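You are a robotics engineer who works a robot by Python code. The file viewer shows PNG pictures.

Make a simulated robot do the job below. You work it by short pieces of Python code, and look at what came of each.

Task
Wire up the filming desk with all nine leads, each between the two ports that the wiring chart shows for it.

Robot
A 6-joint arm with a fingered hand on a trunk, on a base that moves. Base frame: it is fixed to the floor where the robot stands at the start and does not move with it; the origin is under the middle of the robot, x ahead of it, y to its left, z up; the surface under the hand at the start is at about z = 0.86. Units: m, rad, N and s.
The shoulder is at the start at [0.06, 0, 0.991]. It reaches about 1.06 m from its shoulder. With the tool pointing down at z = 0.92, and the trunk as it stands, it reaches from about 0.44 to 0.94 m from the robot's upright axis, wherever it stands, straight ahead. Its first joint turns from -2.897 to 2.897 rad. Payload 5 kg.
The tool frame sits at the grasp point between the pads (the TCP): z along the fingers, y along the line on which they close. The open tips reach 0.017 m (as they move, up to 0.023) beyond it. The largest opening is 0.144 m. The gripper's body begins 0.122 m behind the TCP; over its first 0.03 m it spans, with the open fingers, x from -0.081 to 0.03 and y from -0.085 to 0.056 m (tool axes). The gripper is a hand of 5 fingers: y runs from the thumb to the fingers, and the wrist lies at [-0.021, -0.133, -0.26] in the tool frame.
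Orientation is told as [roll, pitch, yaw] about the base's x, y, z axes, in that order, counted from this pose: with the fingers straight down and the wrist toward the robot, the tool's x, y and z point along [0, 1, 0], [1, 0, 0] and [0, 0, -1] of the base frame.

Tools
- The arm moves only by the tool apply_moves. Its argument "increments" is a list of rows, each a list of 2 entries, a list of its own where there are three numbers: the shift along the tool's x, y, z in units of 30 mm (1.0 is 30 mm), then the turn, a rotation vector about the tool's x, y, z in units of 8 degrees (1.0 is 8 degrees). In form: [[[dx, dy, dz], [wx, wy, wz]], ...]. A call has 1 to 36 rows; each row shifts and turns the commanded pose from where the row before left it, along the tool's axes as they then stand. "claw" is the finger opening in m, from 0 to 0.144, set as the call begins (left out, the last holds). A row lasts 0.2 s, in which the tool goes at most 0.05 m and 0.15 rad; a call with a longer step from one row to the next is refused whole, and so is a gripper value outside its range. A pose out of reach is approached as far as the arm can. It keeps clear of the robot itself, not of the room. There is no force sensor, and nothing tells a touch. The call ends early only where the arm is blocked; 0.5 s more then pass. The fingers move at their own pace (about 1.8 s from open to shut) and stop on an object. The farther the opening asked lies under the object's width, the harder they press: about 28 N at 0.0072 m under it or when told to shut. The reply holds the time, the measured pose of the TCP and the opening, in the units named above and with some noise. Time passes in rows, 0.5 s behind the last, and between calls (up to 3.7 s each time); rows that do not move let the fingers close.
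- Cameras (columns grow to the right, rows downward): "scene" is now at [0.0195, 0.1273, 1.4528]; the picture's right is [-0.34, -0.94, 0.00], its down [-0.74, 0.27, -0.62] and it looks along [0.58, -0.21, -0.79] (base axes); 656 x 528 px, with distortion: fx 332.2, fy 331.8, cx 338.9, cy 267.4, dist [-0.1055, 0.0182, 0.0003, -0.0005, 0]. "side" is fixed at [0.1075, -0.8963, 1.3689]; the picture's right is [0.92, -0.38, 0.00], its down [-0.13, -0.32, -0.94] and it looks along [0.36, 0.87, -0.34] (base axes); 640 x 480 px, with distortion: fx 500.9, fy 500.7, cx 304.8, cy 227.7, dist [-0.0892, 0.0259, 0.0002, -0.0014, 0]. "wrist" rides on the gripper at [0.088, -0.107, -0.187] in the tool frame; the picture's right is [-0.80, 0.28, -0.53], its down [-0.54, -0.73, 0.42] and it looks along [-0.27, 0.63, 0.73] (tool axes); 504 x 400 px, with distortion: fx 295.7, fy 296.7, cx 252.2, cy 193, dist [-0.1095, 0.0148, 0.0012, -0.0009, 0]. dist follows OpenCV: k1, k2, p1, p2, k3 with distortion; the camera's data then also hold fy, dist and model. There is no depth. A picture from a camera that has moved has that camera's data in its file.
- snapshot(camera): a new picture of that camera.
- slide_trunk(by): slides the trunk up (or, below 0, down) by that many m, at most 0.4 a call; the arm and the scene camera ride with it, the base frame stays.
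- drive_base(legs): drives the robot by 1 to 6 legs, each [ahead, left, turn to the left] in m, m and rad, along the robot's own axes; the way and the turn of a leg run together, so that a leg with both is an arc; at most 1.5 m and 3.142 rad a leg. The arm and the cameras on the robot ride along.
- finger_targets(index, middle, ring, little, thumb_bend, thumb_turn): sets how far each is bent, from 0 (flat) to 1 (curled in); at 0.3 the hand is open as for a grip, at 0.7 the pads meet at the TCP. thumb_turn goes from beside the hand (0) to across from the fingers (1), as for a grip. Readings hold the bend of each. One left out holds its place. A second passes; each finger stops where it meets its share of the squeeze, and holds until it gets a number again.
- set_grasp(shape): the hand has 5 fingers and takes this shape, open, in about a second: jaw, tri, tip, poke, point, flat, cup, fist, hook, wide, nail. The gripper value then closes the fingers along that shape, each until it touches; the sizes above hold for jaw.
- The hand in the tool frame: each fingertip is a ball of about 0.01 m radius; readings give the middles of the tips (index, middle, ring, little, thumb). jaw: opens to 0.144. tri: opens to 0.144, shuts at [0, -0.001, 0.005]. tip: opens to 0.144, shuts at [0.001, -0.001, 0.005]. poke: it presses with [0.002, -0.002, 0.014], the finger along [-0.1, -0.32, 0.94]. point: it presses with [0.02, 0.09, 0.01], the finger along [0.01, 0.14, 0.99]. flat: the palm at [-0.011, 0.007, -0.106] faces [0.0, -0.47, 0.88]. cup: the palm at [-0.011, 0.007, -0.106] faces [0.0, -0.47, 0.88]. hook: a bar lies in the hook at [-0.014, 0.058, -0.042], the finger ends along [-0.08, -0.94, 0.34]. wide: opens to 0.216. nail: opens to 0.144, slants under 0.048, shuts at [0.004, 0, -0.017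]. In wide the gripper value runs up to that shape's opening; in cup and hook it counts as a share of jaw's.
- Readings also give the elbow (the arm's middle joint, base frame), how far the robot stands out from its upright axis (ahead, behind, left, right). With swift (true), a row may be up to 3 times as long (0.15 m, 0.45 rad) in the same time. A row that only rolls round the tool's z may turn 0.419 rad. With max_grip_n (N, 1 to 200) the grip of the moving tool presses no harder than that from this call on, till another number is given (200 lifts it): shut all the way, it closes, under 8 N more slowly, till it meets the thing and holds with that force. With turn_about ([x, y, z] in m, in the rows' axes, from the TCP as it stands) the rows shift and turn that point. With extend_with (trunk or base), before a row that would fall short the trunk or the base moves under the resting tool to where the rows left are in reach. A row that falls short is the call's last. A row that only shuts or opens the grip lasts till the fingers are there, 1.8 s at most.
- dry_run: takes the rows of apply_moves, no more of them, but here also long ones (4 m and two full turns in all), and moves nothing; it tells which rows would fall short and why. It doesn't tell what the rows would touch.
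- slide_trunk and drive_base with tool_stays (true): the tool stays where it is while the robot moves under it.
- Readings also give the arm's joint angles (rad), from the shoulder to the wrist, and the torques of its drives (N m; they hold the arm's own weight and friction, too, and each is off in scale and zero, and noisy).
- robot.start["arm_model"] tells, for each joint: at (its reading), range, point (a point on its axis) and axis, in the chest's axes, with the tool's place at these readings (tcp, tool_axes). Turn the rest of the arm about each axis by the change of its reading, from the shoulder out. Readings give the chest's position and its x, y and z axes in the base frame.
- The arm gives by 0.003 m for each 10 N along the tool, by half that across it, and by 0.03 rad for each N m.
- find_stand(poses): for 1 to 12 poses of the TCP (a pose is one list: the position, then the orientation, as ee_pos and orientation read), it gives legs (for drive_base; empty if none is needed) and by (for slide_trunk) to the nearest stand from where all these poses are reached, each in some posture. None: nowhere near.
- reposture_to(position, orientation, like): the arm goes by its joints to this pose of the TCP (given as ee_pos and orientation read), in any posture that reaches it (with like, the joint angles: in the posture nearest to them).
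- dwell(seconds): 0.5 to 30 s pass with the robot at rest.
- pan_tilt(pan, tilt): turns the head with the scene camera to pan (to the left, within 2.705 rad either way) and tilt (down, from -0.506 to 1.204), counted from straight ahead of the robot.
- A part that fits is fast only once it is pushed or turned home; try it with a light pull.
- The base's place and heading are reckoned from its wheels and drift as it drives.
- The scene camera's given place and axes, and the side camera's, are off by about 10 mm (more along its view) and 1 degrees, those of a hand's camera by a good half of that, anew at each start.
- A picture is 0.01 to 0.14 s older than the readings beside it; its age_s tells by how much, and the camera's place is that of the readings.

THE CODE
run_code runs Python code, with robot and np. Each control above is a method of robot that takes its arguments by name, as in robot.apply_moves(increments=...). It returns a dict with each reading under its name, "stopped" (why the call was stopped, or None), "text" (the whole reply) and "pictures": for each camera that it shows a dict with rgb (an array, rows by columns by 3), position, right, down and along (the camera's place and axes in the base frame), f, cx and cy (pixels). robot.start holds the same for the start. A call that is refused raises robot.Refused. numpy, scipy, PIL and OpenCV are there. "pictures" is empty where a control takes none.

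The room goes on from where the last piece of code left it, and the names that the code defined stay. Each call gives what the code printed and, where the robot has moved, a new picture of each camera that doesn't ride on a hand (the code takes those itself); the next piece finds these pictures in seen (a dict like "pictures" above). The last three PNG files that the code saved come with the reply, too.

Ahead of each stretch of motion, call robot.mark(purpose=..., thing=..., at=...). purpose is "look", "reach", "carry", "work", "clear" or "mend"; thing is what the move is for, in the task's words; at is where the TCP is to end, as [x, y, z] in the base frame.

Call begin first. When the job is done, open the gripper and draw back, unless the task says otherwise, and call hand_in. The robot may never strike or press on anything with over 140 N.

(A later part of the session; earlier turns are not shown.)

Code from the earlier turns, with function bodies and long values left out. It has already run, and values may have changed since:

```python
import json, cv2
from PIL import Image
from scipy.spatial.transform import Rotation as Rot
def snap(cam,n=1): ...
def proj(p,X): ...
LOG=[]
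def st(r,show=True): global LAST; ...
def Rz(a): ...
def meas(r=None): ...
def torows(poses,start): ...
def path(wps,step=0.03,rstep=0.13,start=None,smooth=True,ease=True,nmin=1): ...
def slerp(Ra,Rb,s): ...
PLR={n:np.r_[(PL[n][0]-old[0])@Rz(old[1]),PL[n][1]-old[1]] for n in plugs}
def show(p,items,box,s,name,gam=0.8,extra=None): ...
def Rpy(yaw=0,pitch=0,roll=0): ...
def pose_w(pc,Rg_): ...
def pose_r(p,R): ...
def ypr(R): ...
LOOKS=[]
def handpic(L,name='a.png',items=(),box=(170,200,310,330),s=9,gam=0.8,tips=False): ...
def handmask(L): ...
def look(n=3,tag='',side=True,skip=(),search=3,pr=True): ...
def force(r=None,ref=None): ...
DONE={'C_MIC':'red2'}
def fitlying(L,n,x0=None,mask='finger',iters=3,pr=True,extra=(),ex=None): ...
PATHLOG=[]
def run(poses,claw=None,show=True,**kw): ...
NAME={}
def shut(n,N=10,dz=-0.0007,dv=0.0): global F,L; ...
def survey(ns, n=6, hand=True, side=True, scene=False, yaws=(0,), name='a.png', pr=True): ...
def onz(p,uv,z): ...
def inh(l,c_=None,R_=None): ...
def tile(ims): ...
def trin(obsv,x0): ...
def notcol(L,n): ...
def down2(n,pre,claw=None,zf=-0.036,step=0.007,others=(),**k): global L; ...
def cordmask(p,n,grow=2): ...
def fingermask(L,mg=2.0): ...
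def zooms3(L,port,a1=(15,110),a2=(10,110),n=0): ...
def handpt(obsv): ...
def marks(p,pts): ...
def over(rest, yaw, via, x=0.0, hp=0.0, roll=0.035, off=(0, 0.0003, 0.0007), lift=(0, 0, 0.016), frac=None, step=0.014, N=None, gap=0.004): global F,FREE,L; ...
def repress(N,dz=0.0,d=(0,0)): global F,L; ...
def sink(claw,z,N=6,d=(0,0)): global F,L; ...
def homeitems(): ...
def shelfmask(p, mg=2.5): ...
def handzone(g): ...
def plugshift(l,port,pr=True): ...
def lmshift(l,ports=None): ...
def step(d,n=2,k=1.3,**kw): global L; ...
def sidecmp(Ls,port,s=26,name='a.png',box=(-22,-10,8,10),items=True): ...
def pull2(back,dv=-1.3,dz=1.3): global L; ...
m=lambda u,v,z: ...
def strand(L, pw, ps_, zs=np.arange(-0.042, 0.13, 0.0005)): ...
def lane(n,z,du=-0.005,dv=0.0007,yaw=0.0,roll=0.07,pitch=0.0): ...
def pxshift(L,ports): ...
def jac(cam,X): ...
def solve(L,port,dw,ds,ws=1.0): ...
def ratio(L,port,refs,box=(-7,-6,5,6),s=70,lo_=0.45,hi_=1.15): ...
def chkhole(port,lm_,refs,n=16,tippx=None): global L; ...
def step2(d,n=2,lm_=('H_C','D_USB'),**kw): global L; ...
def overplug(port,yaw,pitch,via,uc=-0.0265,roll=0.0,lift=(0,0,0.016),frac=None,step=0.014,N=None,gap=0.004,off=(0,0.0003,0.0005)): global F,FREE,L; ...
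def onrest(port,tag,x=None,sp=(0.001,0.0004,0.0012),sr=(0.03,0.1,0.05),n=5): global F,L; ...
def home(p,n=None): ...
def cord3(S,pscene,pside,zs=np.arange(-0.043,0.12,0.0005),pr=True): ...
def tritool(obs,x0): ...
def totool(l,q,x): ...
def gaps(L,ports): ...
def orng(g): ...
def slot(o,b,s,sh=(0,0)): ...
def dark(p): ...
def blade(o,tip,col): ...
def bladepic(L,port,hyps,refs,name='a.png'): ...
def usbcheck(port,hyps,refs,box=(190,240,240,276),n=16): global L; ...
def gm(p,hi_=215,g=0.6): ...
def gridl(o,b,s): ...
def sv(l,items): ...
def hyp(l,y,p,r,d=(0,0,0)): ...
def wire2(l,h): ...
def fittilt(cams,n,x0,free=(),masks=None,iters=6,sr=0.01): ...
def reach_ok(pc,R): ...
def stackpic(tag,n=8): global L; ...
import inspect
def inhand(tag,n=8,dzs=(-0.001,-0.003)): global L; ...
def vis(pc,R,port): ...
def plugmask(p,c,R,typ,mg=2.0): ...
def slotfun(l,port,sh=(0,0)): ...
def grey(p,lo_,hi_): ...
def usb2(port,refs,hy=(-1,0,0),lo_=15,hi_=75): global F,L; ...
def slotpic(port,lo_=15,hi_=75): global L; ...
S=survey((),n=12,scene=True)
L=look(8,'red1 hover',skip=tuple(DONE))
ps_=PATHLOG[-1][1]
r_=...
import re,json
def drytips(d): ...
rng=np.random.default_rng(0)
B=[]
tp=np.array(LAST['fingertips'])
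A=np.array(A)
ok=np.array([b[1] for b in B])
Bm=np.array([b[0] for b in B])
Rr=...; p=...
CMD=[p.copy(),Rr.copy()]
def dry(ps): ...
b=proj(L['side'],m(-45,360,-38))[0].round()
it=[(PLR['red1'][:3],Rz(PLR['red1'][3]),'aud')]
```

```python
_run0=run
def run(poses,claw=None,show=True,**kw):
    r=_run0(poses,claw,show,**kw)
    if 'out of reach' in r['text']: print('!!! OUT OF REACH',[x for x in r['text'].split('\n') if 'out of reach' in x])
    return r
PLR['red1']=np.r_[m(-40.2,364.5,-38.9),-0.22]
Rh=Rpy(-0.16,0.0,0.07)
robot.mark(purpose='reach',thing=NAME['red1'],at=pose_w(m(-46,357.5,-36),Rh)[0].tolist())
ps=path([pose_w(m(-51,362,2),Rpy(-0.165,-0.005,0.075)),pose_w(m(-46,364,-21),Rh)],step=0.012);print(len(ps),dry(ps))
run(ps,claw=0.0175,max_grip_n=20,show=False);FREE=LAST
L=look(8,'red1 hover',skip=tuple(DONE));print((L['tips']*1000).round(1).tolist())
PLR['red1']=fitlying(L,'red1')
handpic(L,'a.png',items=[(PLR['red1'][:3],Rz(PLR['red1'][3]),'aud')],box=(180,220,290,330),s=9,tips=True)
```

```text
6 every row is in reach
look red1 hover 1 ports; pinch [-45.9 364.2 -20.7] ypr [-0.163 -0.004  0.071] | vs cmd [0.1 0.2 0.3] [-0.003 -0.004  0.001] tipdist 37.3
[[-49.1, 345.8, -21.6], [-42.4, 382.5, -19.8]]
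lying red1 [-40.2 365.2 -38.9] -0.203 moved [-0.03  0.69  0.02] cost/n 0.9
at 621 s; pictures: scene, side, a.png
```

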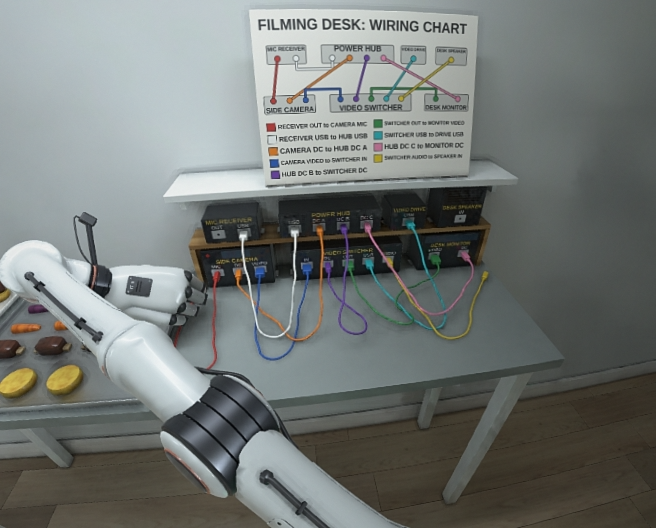

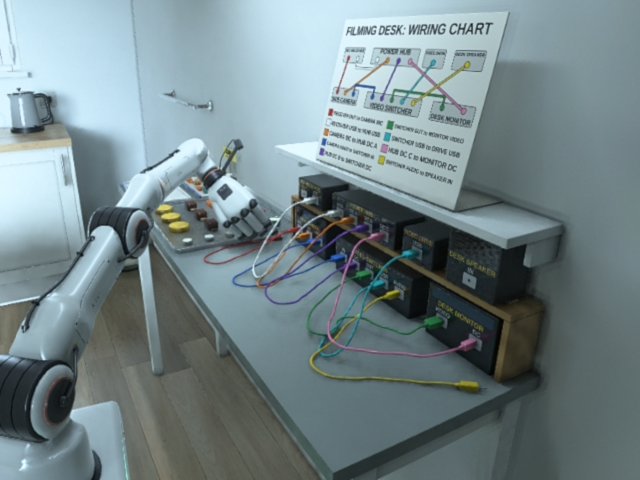

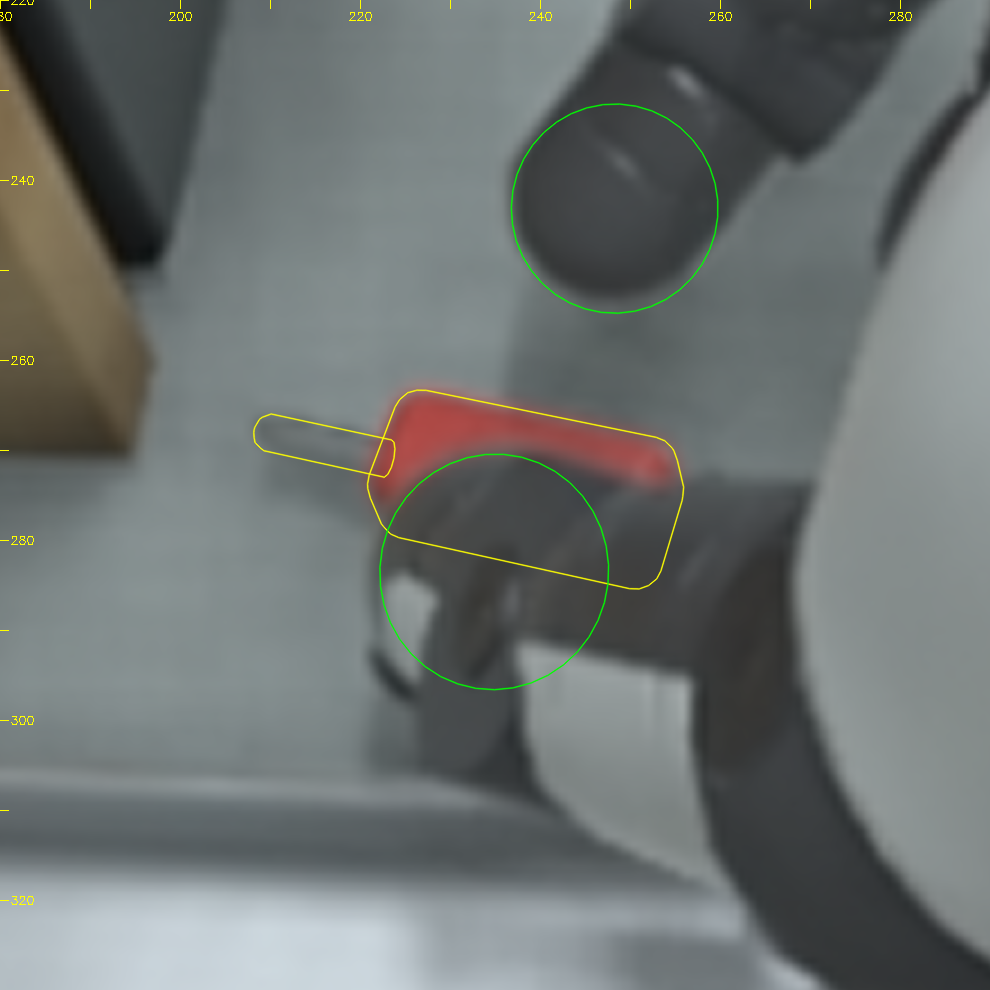

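```python
Rh=Rpy(-0.17,0.0,0.07)
ps=[pose_w(m(*q),Rh) for q in[(-46,364,-25),(-46.1,363.4,-28.5),(-46.3,362,-30.8),(-46.6,359.8,-32),(-46.8,358,-33.5),(-46.8,357.5,-35.8)]];print(dry(ps))
run(ps,show=False)
L=look(6,'red1 open',skip=tuple(DONE));print(force(),(L['tips']*1000).round(1).tolist())
PLR['red1']=fitlying(L,'red1',x0=np.r_[m(-41,360.5,-38.9),-0.22],iters=4)
print('tips in plug frame',(((L['tips']-PLR['red1'][:3])@Rz(PLR['red1'][3]))*1000).round(1).tolist())
handpic(L,'a.png',items=[(PLR['red1'][:3],Rz(PLR['red1'][3]),'aud')],box=(180,220,290,330),s=9,tips=True)
```

```text
every row is in reach
look red1 open 1 ports; pinch [-47.  358.1 -33.6] ypr [-0.171 -0.006  0.072] | vs cmd [-0.2  0.6  2.2] [-0.001 -0.006  0.001] tipdist 38.8
[-0.7 -1.2 -3. ] [[-50.3, 339.7, -34.5], [-42.5, 377.6, -31.8]]
lying red1 [-39.7 360.4 -38.9] -0.162 moved [ 1.3  -0.13  0.06] cost/n 1.3
tips in plug frame [[-7.1, -22.1, 4.4], [-5.6, 16.6, 7.1]]
at 622 s; pictures: scene, side, a.png
```

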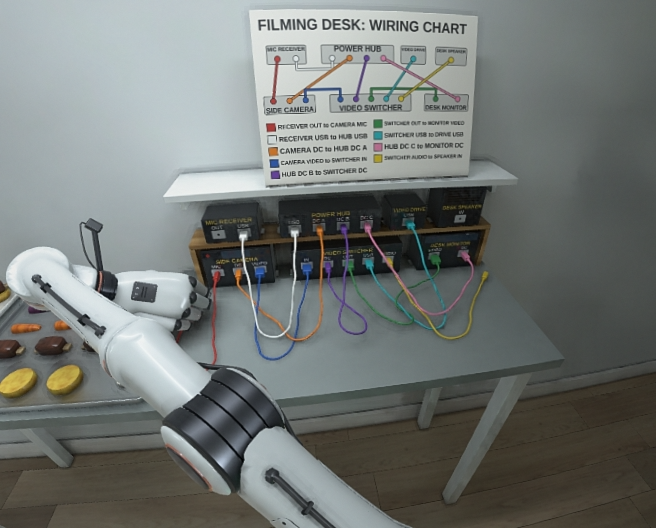

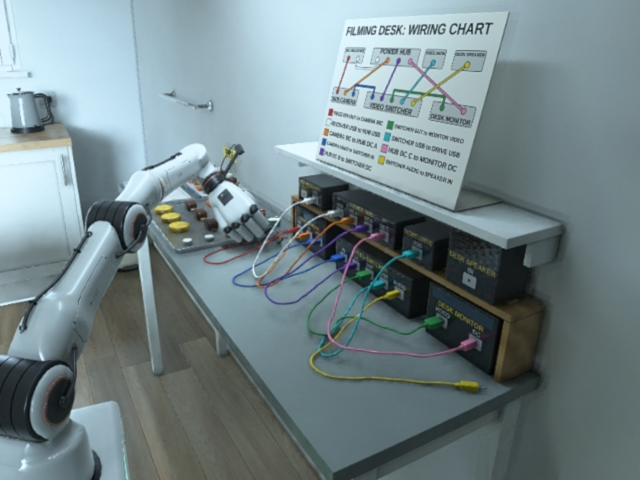

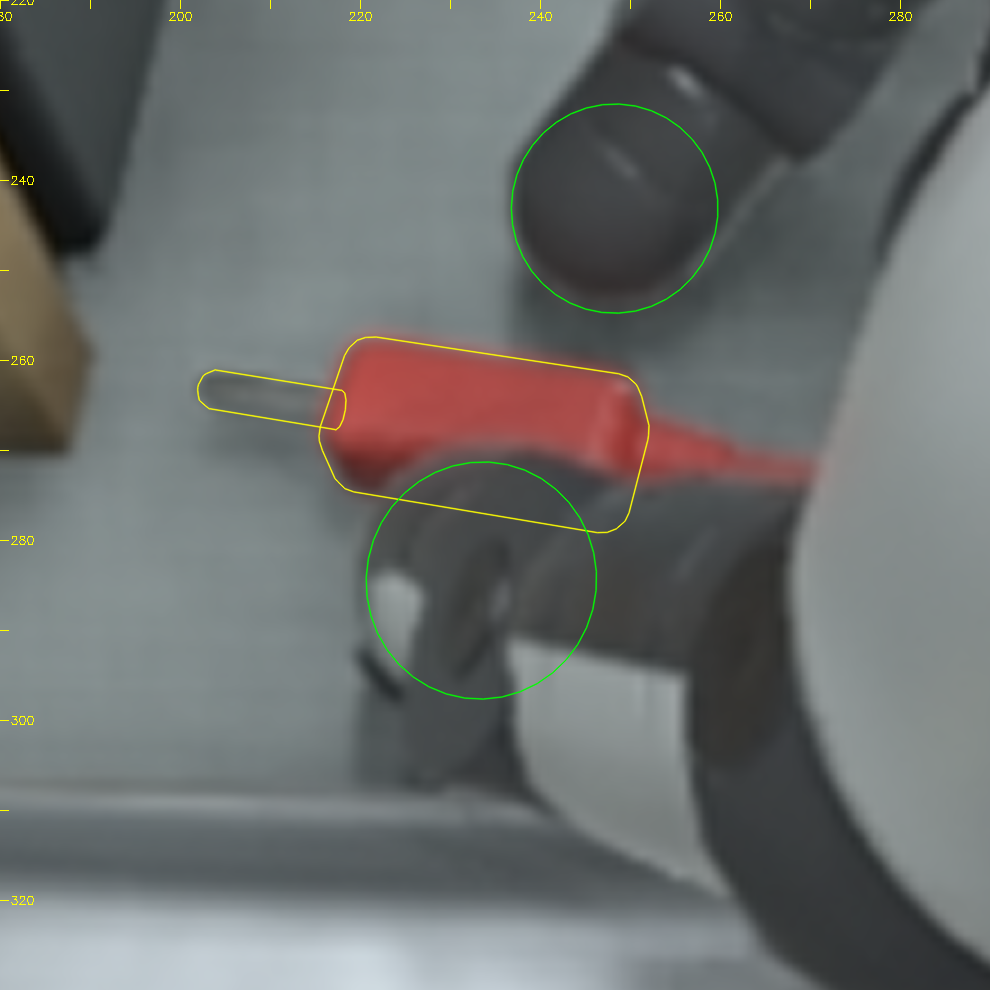

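```python
shut('red1',N=5,dz=0.0,dv=0.0008)
S2=survey((),n=12,scene=True)
o1=show(S2['scene'],[],(160,265,250,385),8,None,0.8);o2=show(S['scene'],[],(160,265,250,385),8,None,0.8)
Image.fromarray(np.hstack([o1,o2])).save('b.png')
show(S2['side'],[],(195,220,305,275),14,'c.png',0.8)
```

```text
look red1 shut 1 ports; pinch [-47.2 358.1 -33.3] ypr [-0.171 -0.006  0.072] | vs cmd [-0.4 -0.2  2.5] [-0.001 -0.007  0.001] tipdist 30.3
[-1.  -0.4 -3.5] [[-49.3, 343.9, -34.3], [-43.2, 373.5, -32.7]]
fit c [-39.3 357.9 -38.9] ypr [-0.137  0.    -0.005] TIP [-12.2 354.1 -38.9] d [ 0.4 -2.5  0. ] [ 0.025  0.    -0.005] [-0.2  0.   0. ] cost 33.5 sd [0.18 0.17 0.05 0.01 0.   0.03]
in hand [ 7.8  0.7 -5.7] [ 0.033  0.009 -0.077]
at 623 s; pictures: scene, side, a.png, b.png, c.png
```

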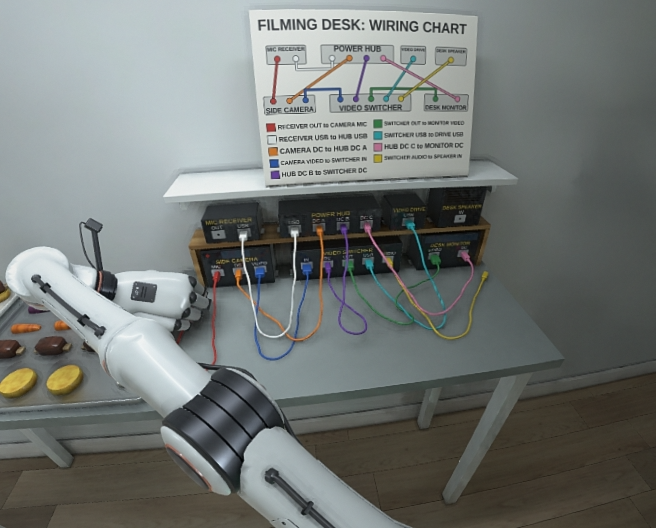

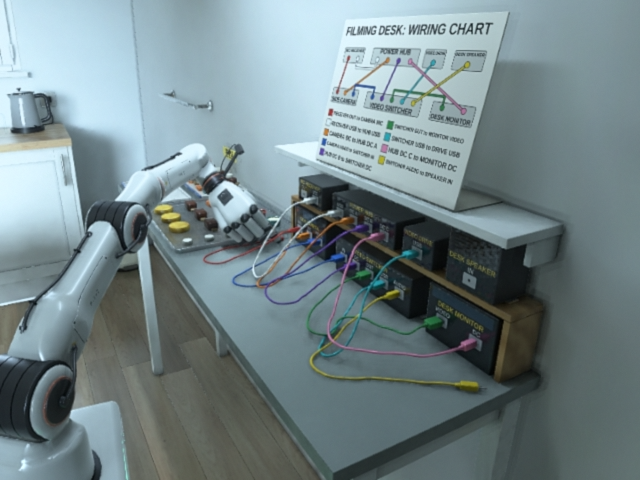

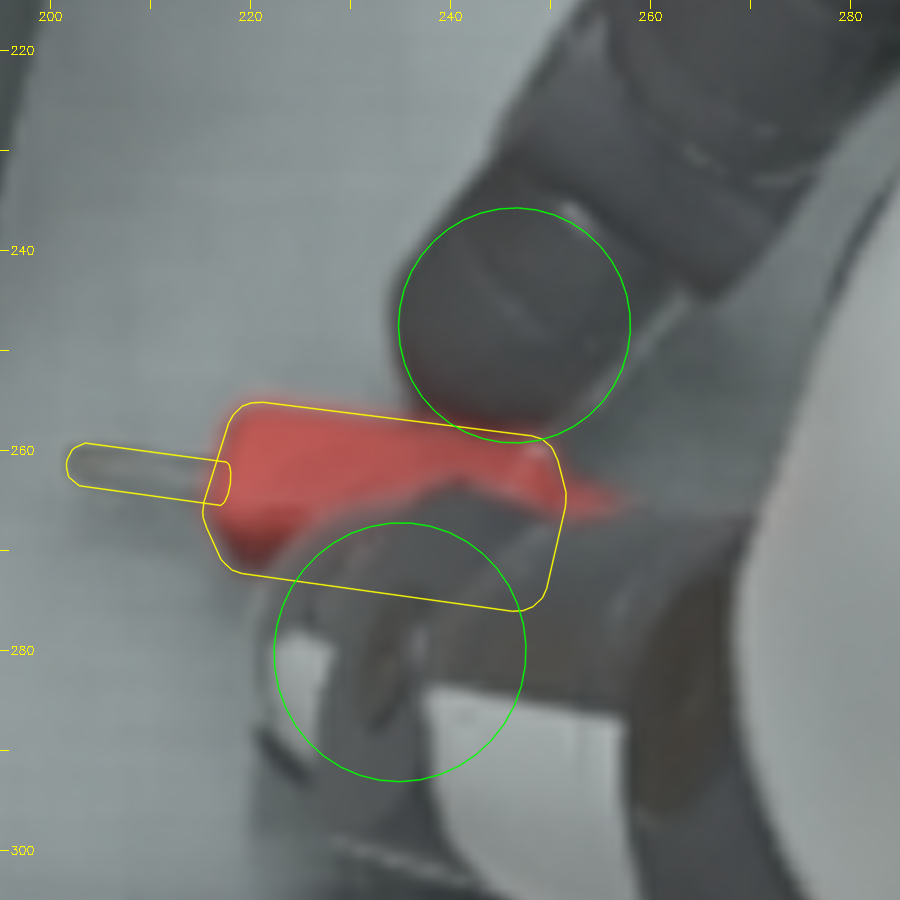

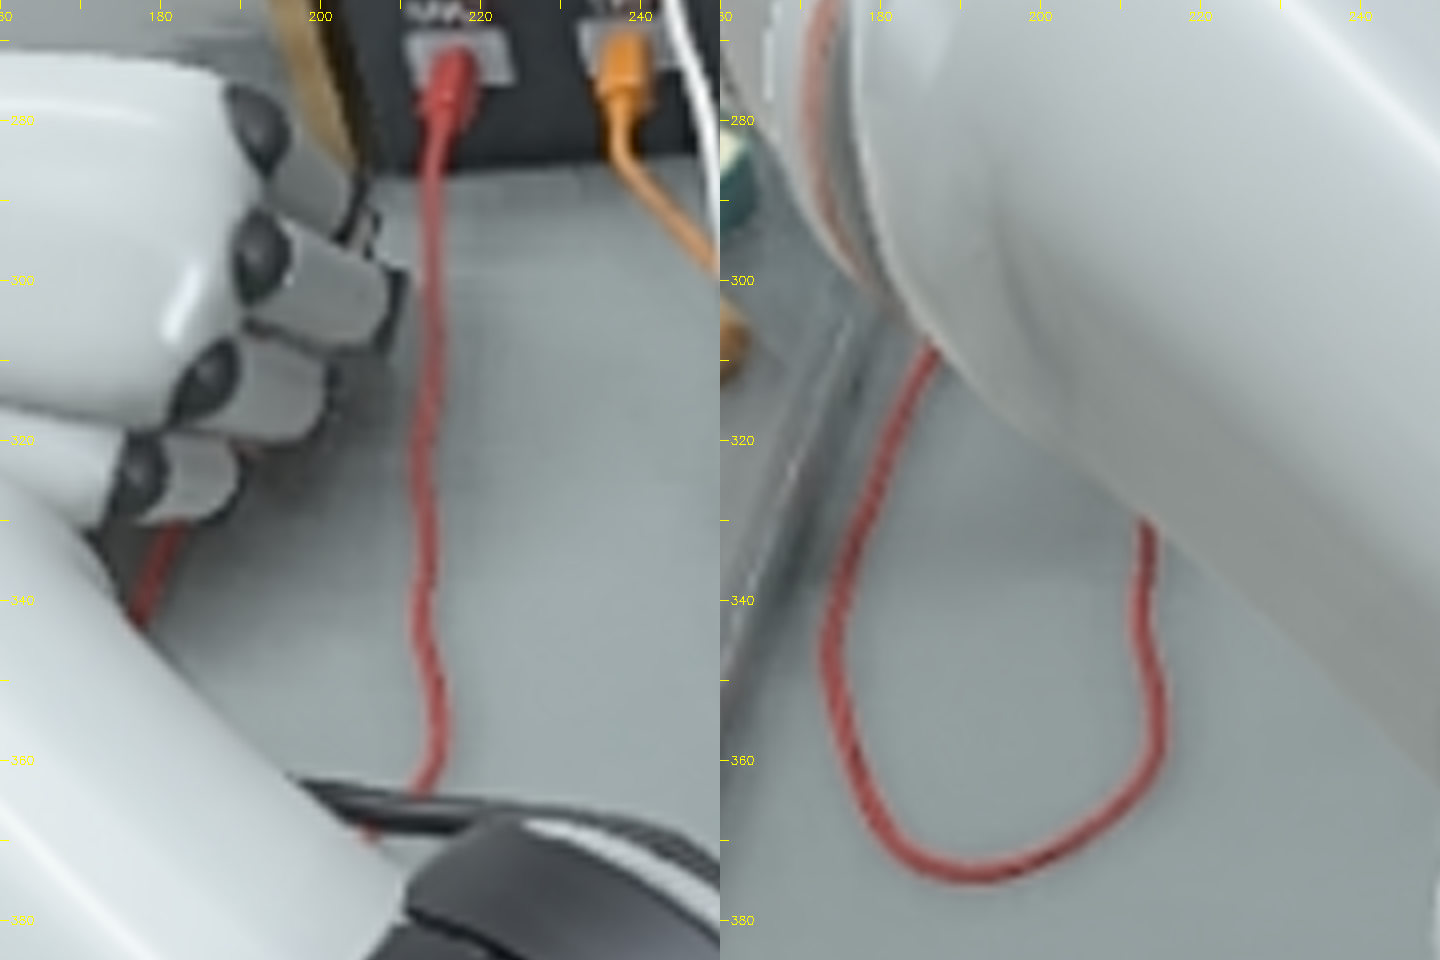

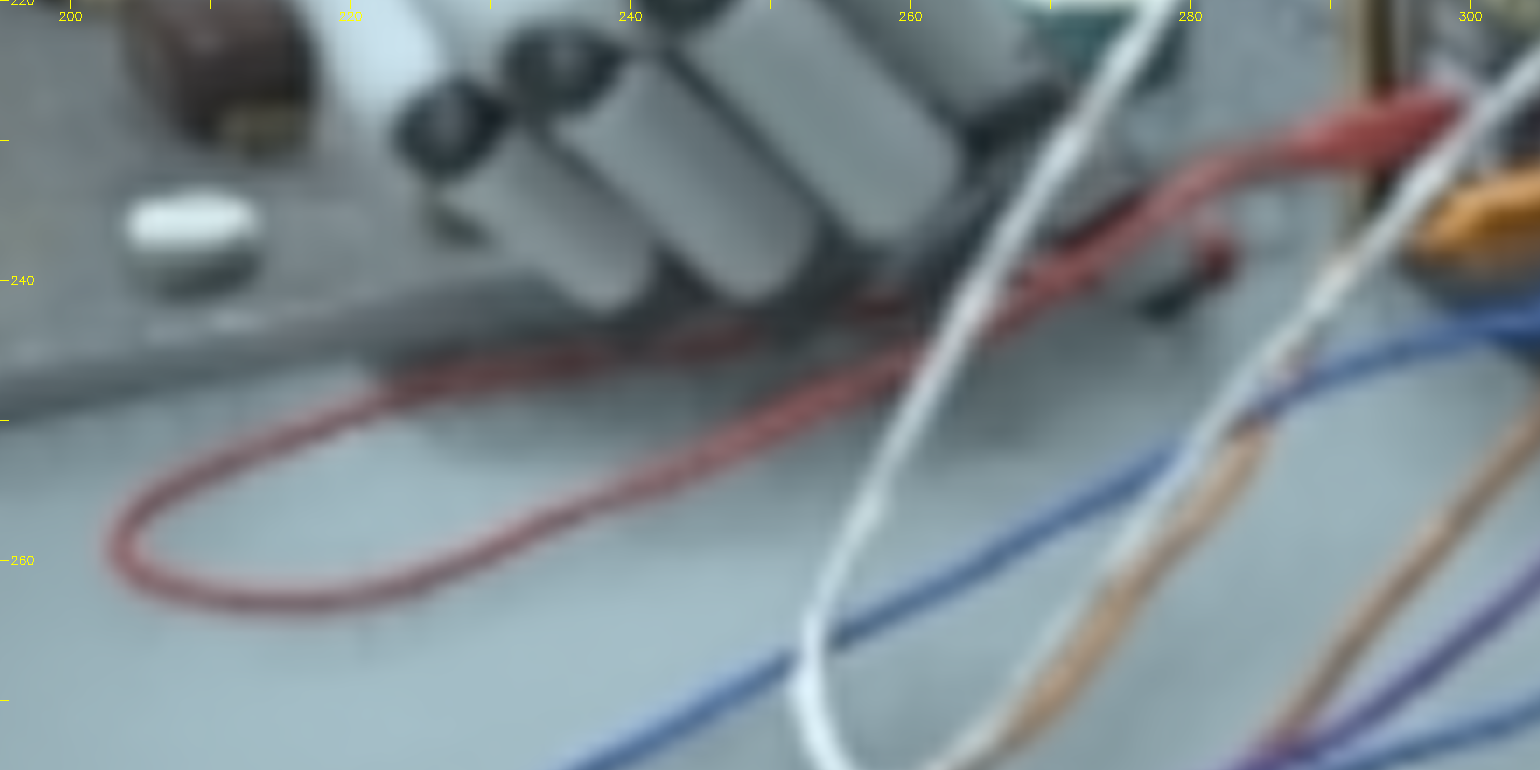

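```python
X=cord3(S2,[(214,295),(214,305),(213.8,313),(212.9,321),(213.2,330),(213,336),(212.7,342),(213.8,349),(214.7,357),(213.5,363)],[(286,231),(282,232),(270,239.7),(260,246),(250,250.8),(240,254.9),(232,258.3),(225,261.5),(216,263.2),(208,262.3)])
print([(onz(S2['scene'],q,-0.0417)*1000).round(0).tolist() for q in[(213.2,330),(213,336),(212.7,342),(213.8,349),(214.7,357)]])
print([(onz(S2['side'],q,-0.0417)*1000).round(0).tolist() for q in[(250,250.8),(240,254.9),(232,258.3),(225,261.5),(216,263.2),(204,259),(212,253),(223,248),(240,245)]])
print('front edge',[(onz(S2['scene'],q,-0.044)*1000).round(0).tolist() for q in[(260,405),(350,393),(100,423)]])
i=[k for k,l in enumerate(LOOKS) if l['tag'].endswith('sunk')];print([(k,LOOKS[k]['tag']) for k in i])
```

```text
[[-72, 308, -9], [-96, 306, -18], [-114, 306, -25], [-133, 306, -30], [-156, 302, -34], [-171, 301, -37], [-185, 300, -39], [-202, 296, -40], [-222, 291, -41], [-236, 291, -41]]
[[-148.0, 305.0, -42.0], [-165.0, 303.0, -42.0], [-182.0, 301.0, -42.0], [-201.0, 296.0, -42.0], [-222.0, 291.0, -42.0]]
[[-136.0, 324.0, -42.0], [-169.0, 311.0, -42.0], [-194.0, 301.0, -42.0], [-216.0, 291.0, -42.0], [-239.0, 292.0, -42.0], [-256.0, 330.0, -42.0], [-227.0, 356.0, -42.0], [-191.0, 374.0, -42.0], [-144.0, 372.0, -42.0]]
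front edge [[-334.0, 201.0, -44.0], [-330.0, 49.0, -44.0], [-342.0, 464.0, -44.0]]
[(269, 'pi1 sunk'), (270, 'pi1 sunk'), (293, 'pu1 sunk'), (295, 'pu1 sunk'), (397, 'wh1 sunk'), (398, 'wh1 sunk'), (411, 'wh1 sunk'), (412, 'wh1 sunk')]
at 623 s; pictures: none, as the robot has not moved
```

```python
cp,cR=pose_r(*CMD);Rh=Rpy(-0.03,-0.02,0.06)
robot.mark(purpose='carry',thing=NAME['red1']+' (seat it deeper in the pinch on the lying cord)',at=pose_w(m(-153,302.5,-34),Rh)[0].tolist())
fs=[pose_w(cp+m(0,-0.5,4),cR),pose_w(cp+m(-1,-1.5,10),cR)]
W=[(cp+m(-8,-5,19),cR),(m(-100,332,-13),slerp(cR,Rh,0.5)),(m(-146,305,-13),Rh),(m(-153,302.5,-17),Rh)]
ps=fs+path([pose_w(*w) for w in W],step=0.016,start=fs[-1]);print(len(ps),dry(ps))
run(ps,show=False);FREE=LAST
IH=inhand('red1 over cord',dzs=(-0.0057,))
S2=survey((),n=10,scene=True)
def line3(p,X,o,b,s,col=(0,255,255)):
    cv2.polylines(o,[((proj(p,X)-b[:2])*s).round().astype(np.int32)],False,col,1)
show(S2['cam'],[],(120,205,300,315),8,'b.png',0.85,lambda o,b,s:line3(S2['cam'],X,o,b,s))
o1=show(S2['side'],[],(165,215,305,290),10,'c.png',0.8,lambda o,b,s:line3(S2['side'],X,o,b,s))
```

```text
12 every row is in reach
look red1 over cord 0 ports; pinch [-152.6  302.1  -15.9] ypr [-0.029 -0.017  0.057] | vs cmd [ 0.4 -0.4  1.1] [ 0.001  0.003 -0.002] tipdist 28.5
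[0. 0. 0.] 0.0057 [0.0013, 0.0131, 0.0059] [0.0015, -0.0154, 0.005]
red1 c [-144.8  301.9  -21.4] ypr [-0.036  0.002 -0.127] sd [0.15 0.16 0.2  0.03 0.05 0.04] cost/n 1.8
   in hand [ 7.6 -0.3 -5.6] [-0.008  0.018 -0.185] tips [[-6.8, -14.8, 3.8], [-6.0, 13.3, 8.2]]
at 626 s; pictures: scene, side, a.png, b.png, c.png
```

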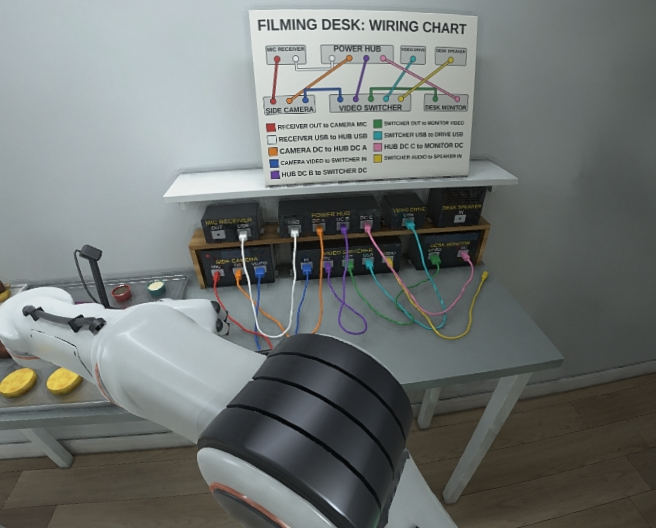

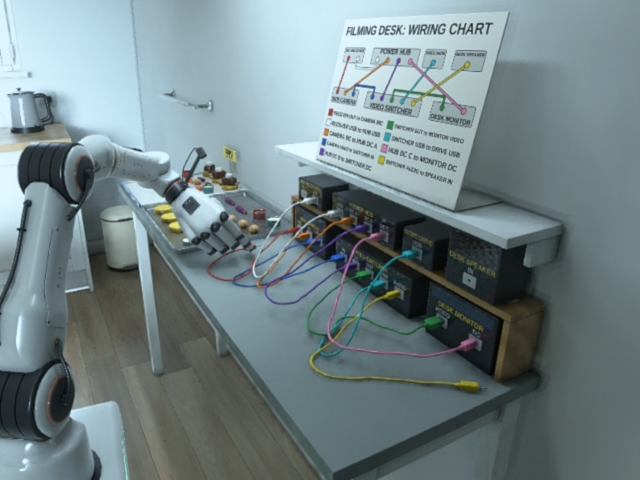

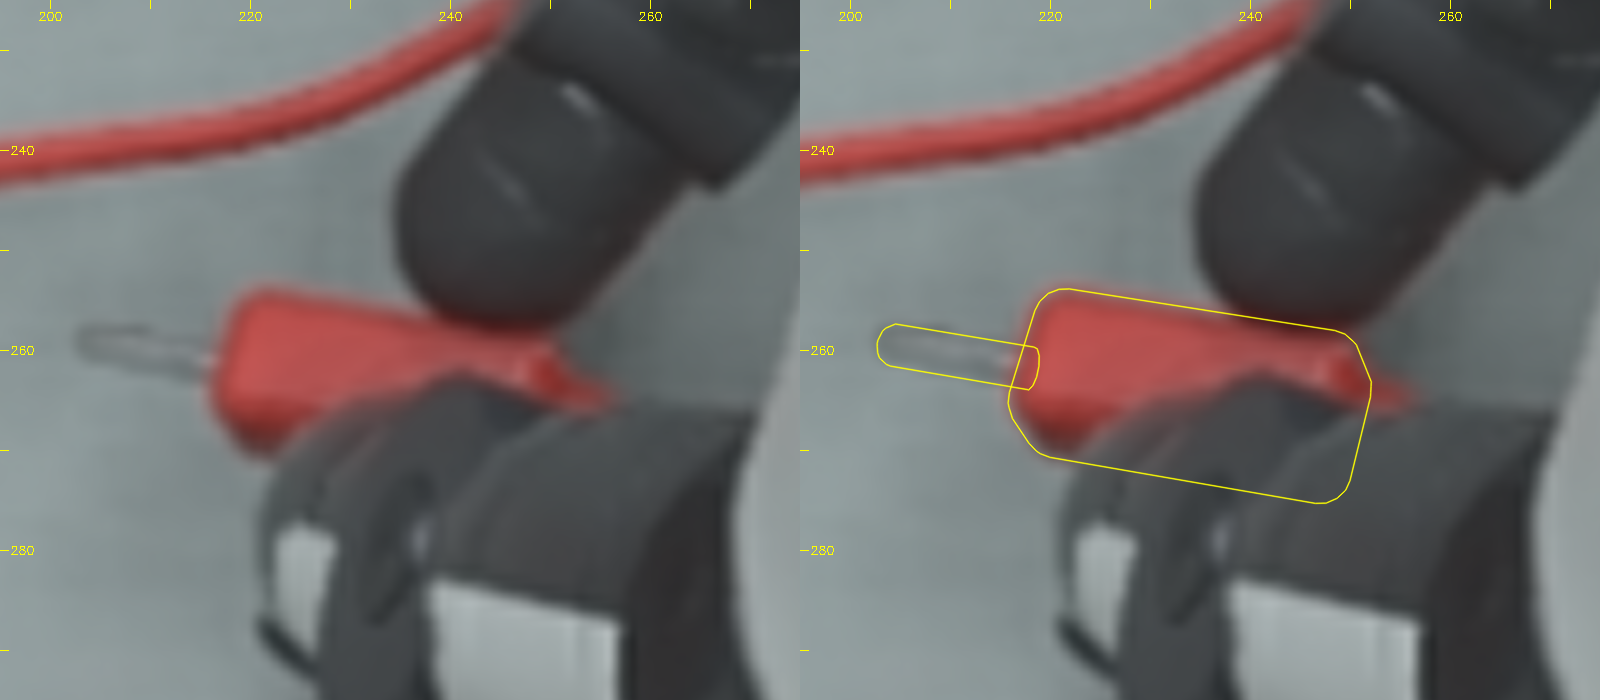

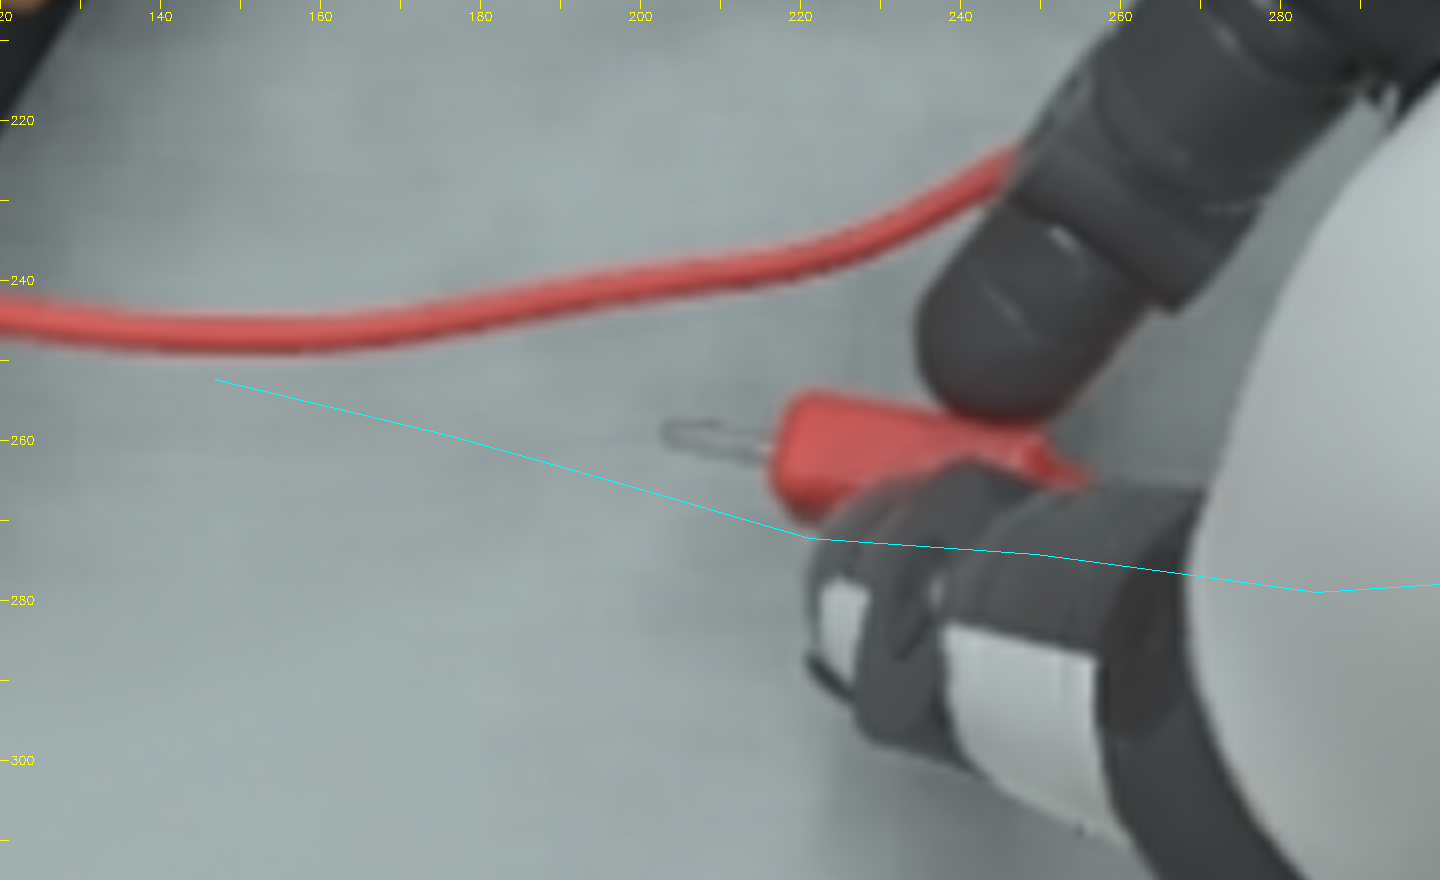

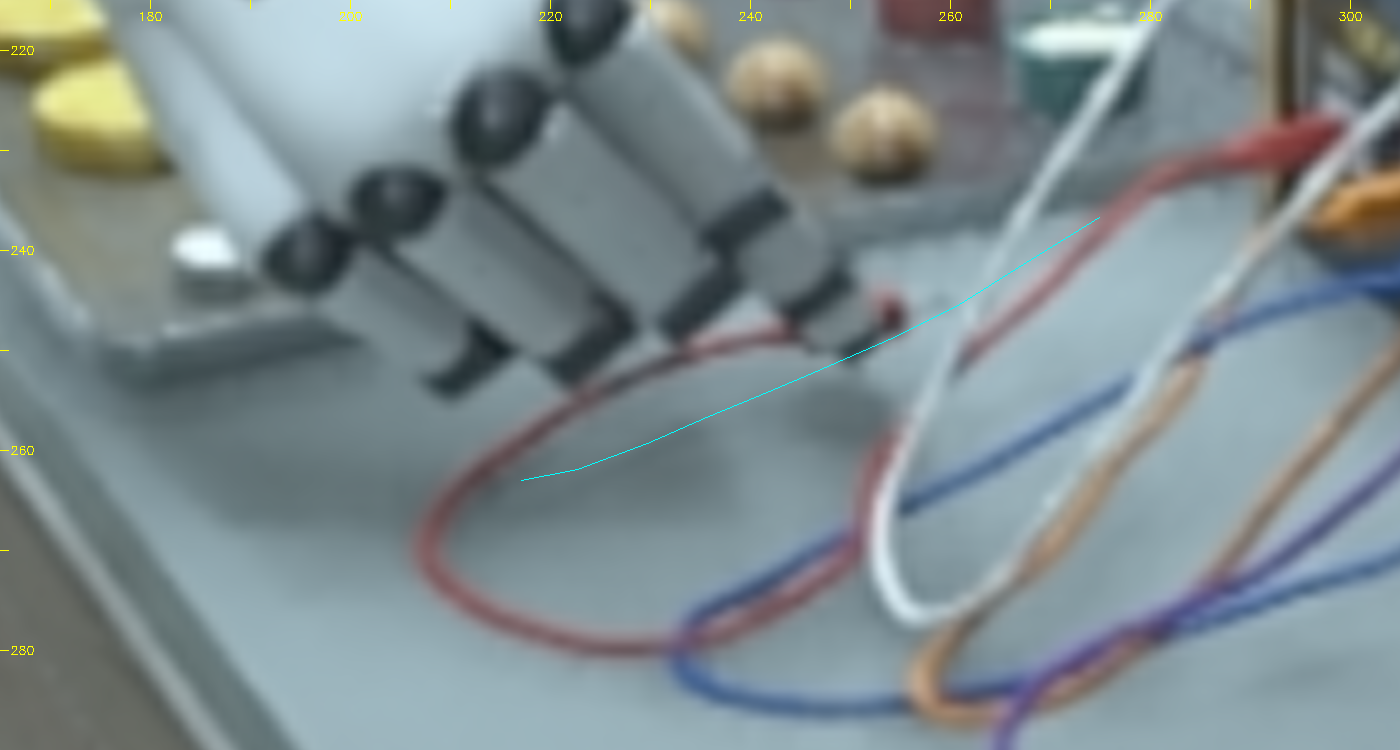

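```python
pl=[(286,231),(281,232.5),(275,238.5),(268,245.5),(261,251.5),(254.5,259),(251,264),(250.5,269),(247,273),(240,277),(232,279.5),(222,279.5),(212,276),(207.5,270)]
X=strand(S2,[(130,245),(150,246.7),(170,245.7),(185,242.5),(200,239.8),(220,237.3),(232,232.5),(245,225)],pl)
print([(onz(S2['cam'],q,-0.0417)*1000).round(0).tolist() for q in[(185,242.5),(200,239.8),(220,237.3),(232,232.5),(245,225)]])
print([(onz(S2['side'],q,-0.0417)*1000).round(0).tolist() for q in pl[4:]])
show(S2['cam'],[],(60,60,500,400),3.5,'b.png',0.85)
show(S2['scene'],[],(190,265,310,385),8,'c.png',0.8)
```

```text
(130, 245) [-59. 307.  -3.] 0.1
(150, 246.7) [-72. 302. -10.] 0.0
(170, 245.7) [-87. 296. -15.] 0.0
(185, 242.5) [-97. 289. -18.] 0.1
(200, 239.8) [-109.  283.  -21.] 0.1
(220, 237.3) [-124.  275.  -26.] 0.1
(232, 232.5) [-133.  268.  -26.] 0.0
(245, 225) [-143.  258.  -27.] 0.0
[[-84.0, 275.0, -42.0], [-98.0, 270.0, -42.0], [-117.0, 264.0, -42.0], [-127.0, 257.0, -42.0], [-138.0, 247.0, -42.0]]
[[-113.0, 306.0, -42.0], [-147.0, 271.0, -42.0], [-166.0, 248.0, -42.0], [-178.0, 222.0, -42.0], [-194.0, 206.0, -42.0], [-216.0, 194.0, -42.0], [-237.0, 191.0, -42.0], [-257.0, 201.0, -42.0], [-271.0, 229.0, -42.0], [-269.0, 265.0, -42.0]]
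at 626 s; pictures: b.png, c.png
```

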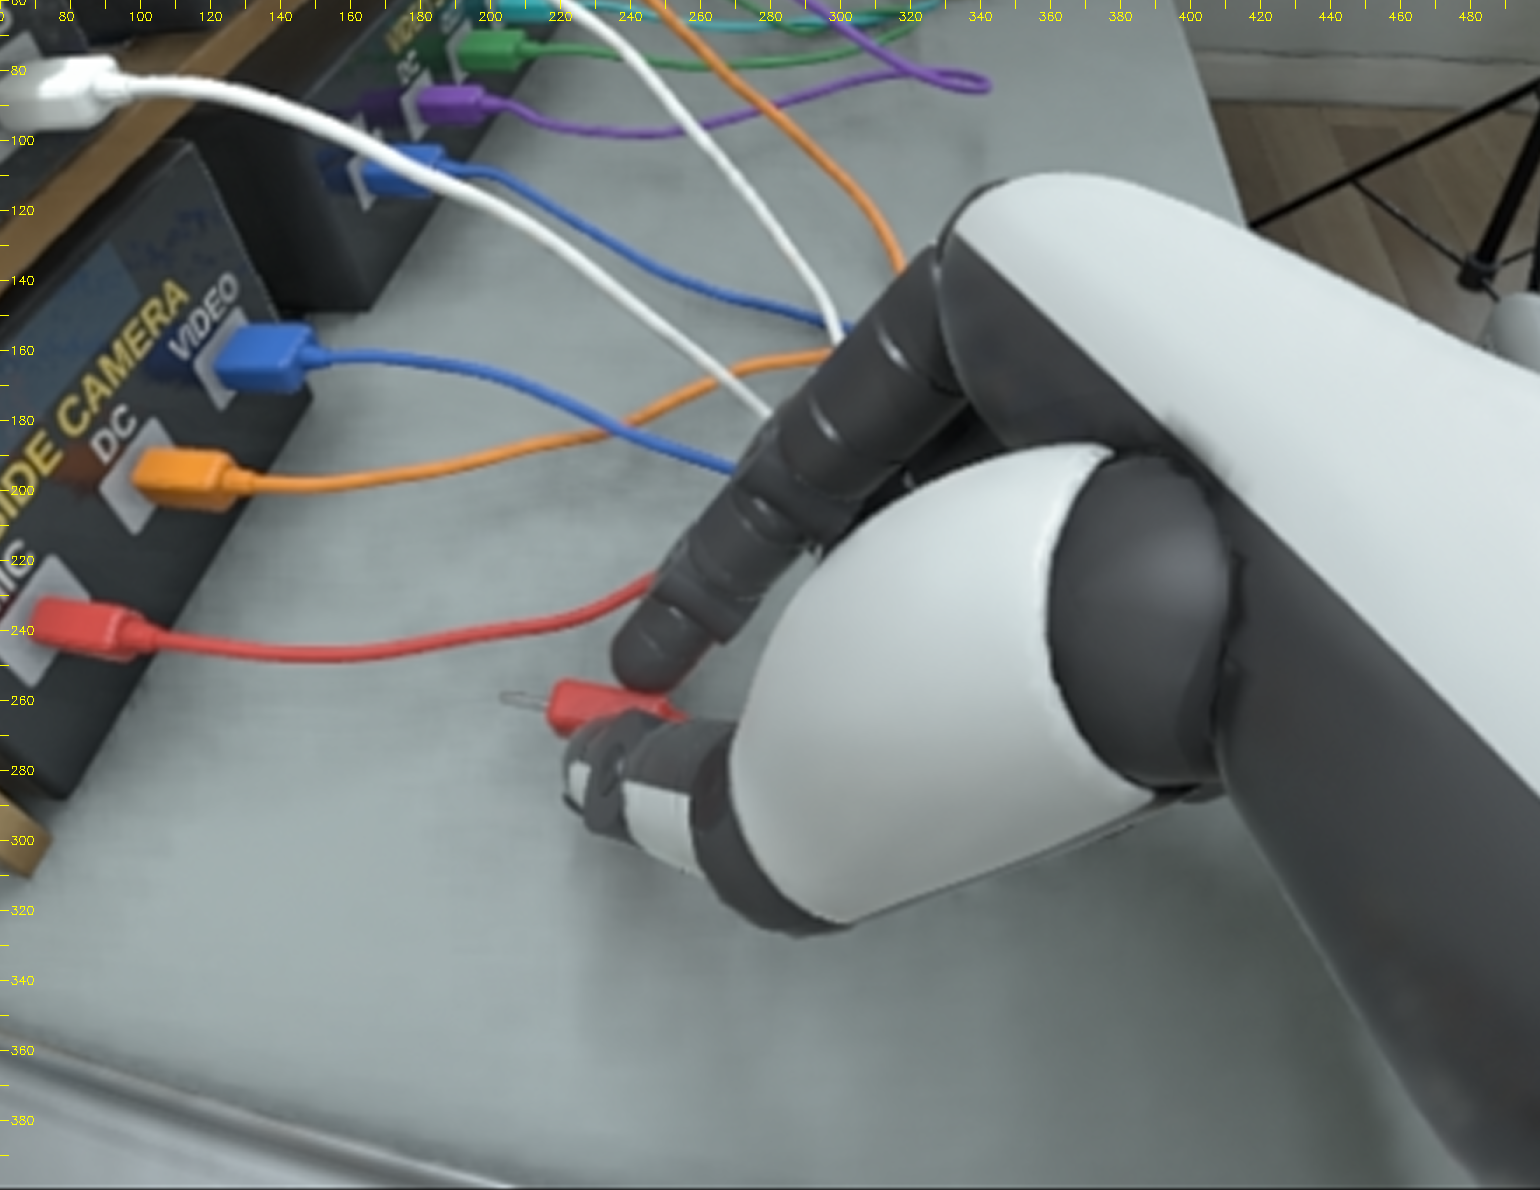

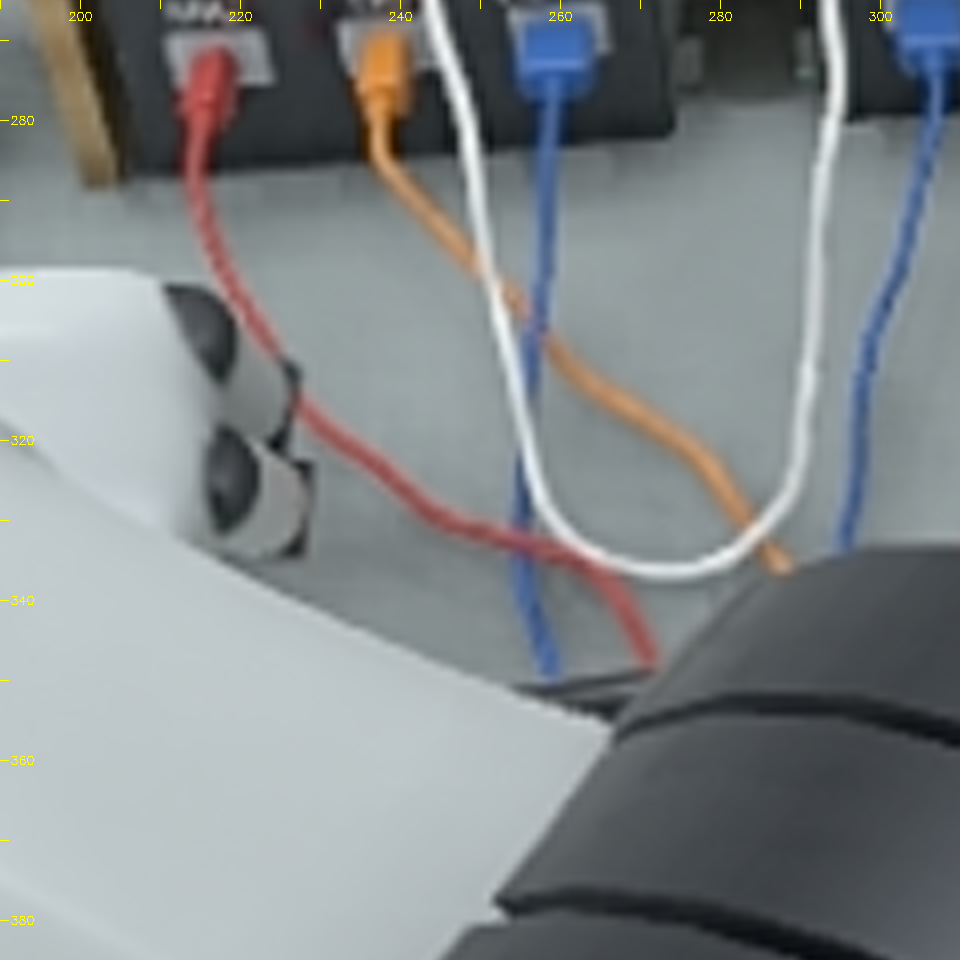

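```python
cp,cR=pose_r(*CMD);Rh=Rpy(0.0,-0.02,0.06)
robot.mark(purpose='carry',thing=NAME['red1']+' (seat it deeper in the pinch on the lying cord)',at=pose_w(m(-123,275,-34),Rh)[0].tolist())
ps=path([pose_w(m(-143,297,-9),cR),pose_w(m(-127,280,-8),Rh),pose_w(m(-123,275.5,-10),Rh)],step=0.012);print(len(ps),dry(ps))
run(ps,show=False);FREE=LAST
S2=survey((),n=10,scene=True);L=S2;print((L['pc']*1000).round(1))
show(S2['cam'],[inh(L)],(120,205,300,315),8,'b.png',0.85,lambda o,b,s:line3(S2['cam'],X,o,b,s))
o1=show(S2['side'],[inh(L)],(195,215,305,290),13,'c.png',0.8,lambda o,b,s:line3(S2['side'],X,o,b,s))
```

```text
5 every row is in reach
[-123.4  273.2  -10.5]
at 628 s; pictures: scene, side, b.png, c.png
```

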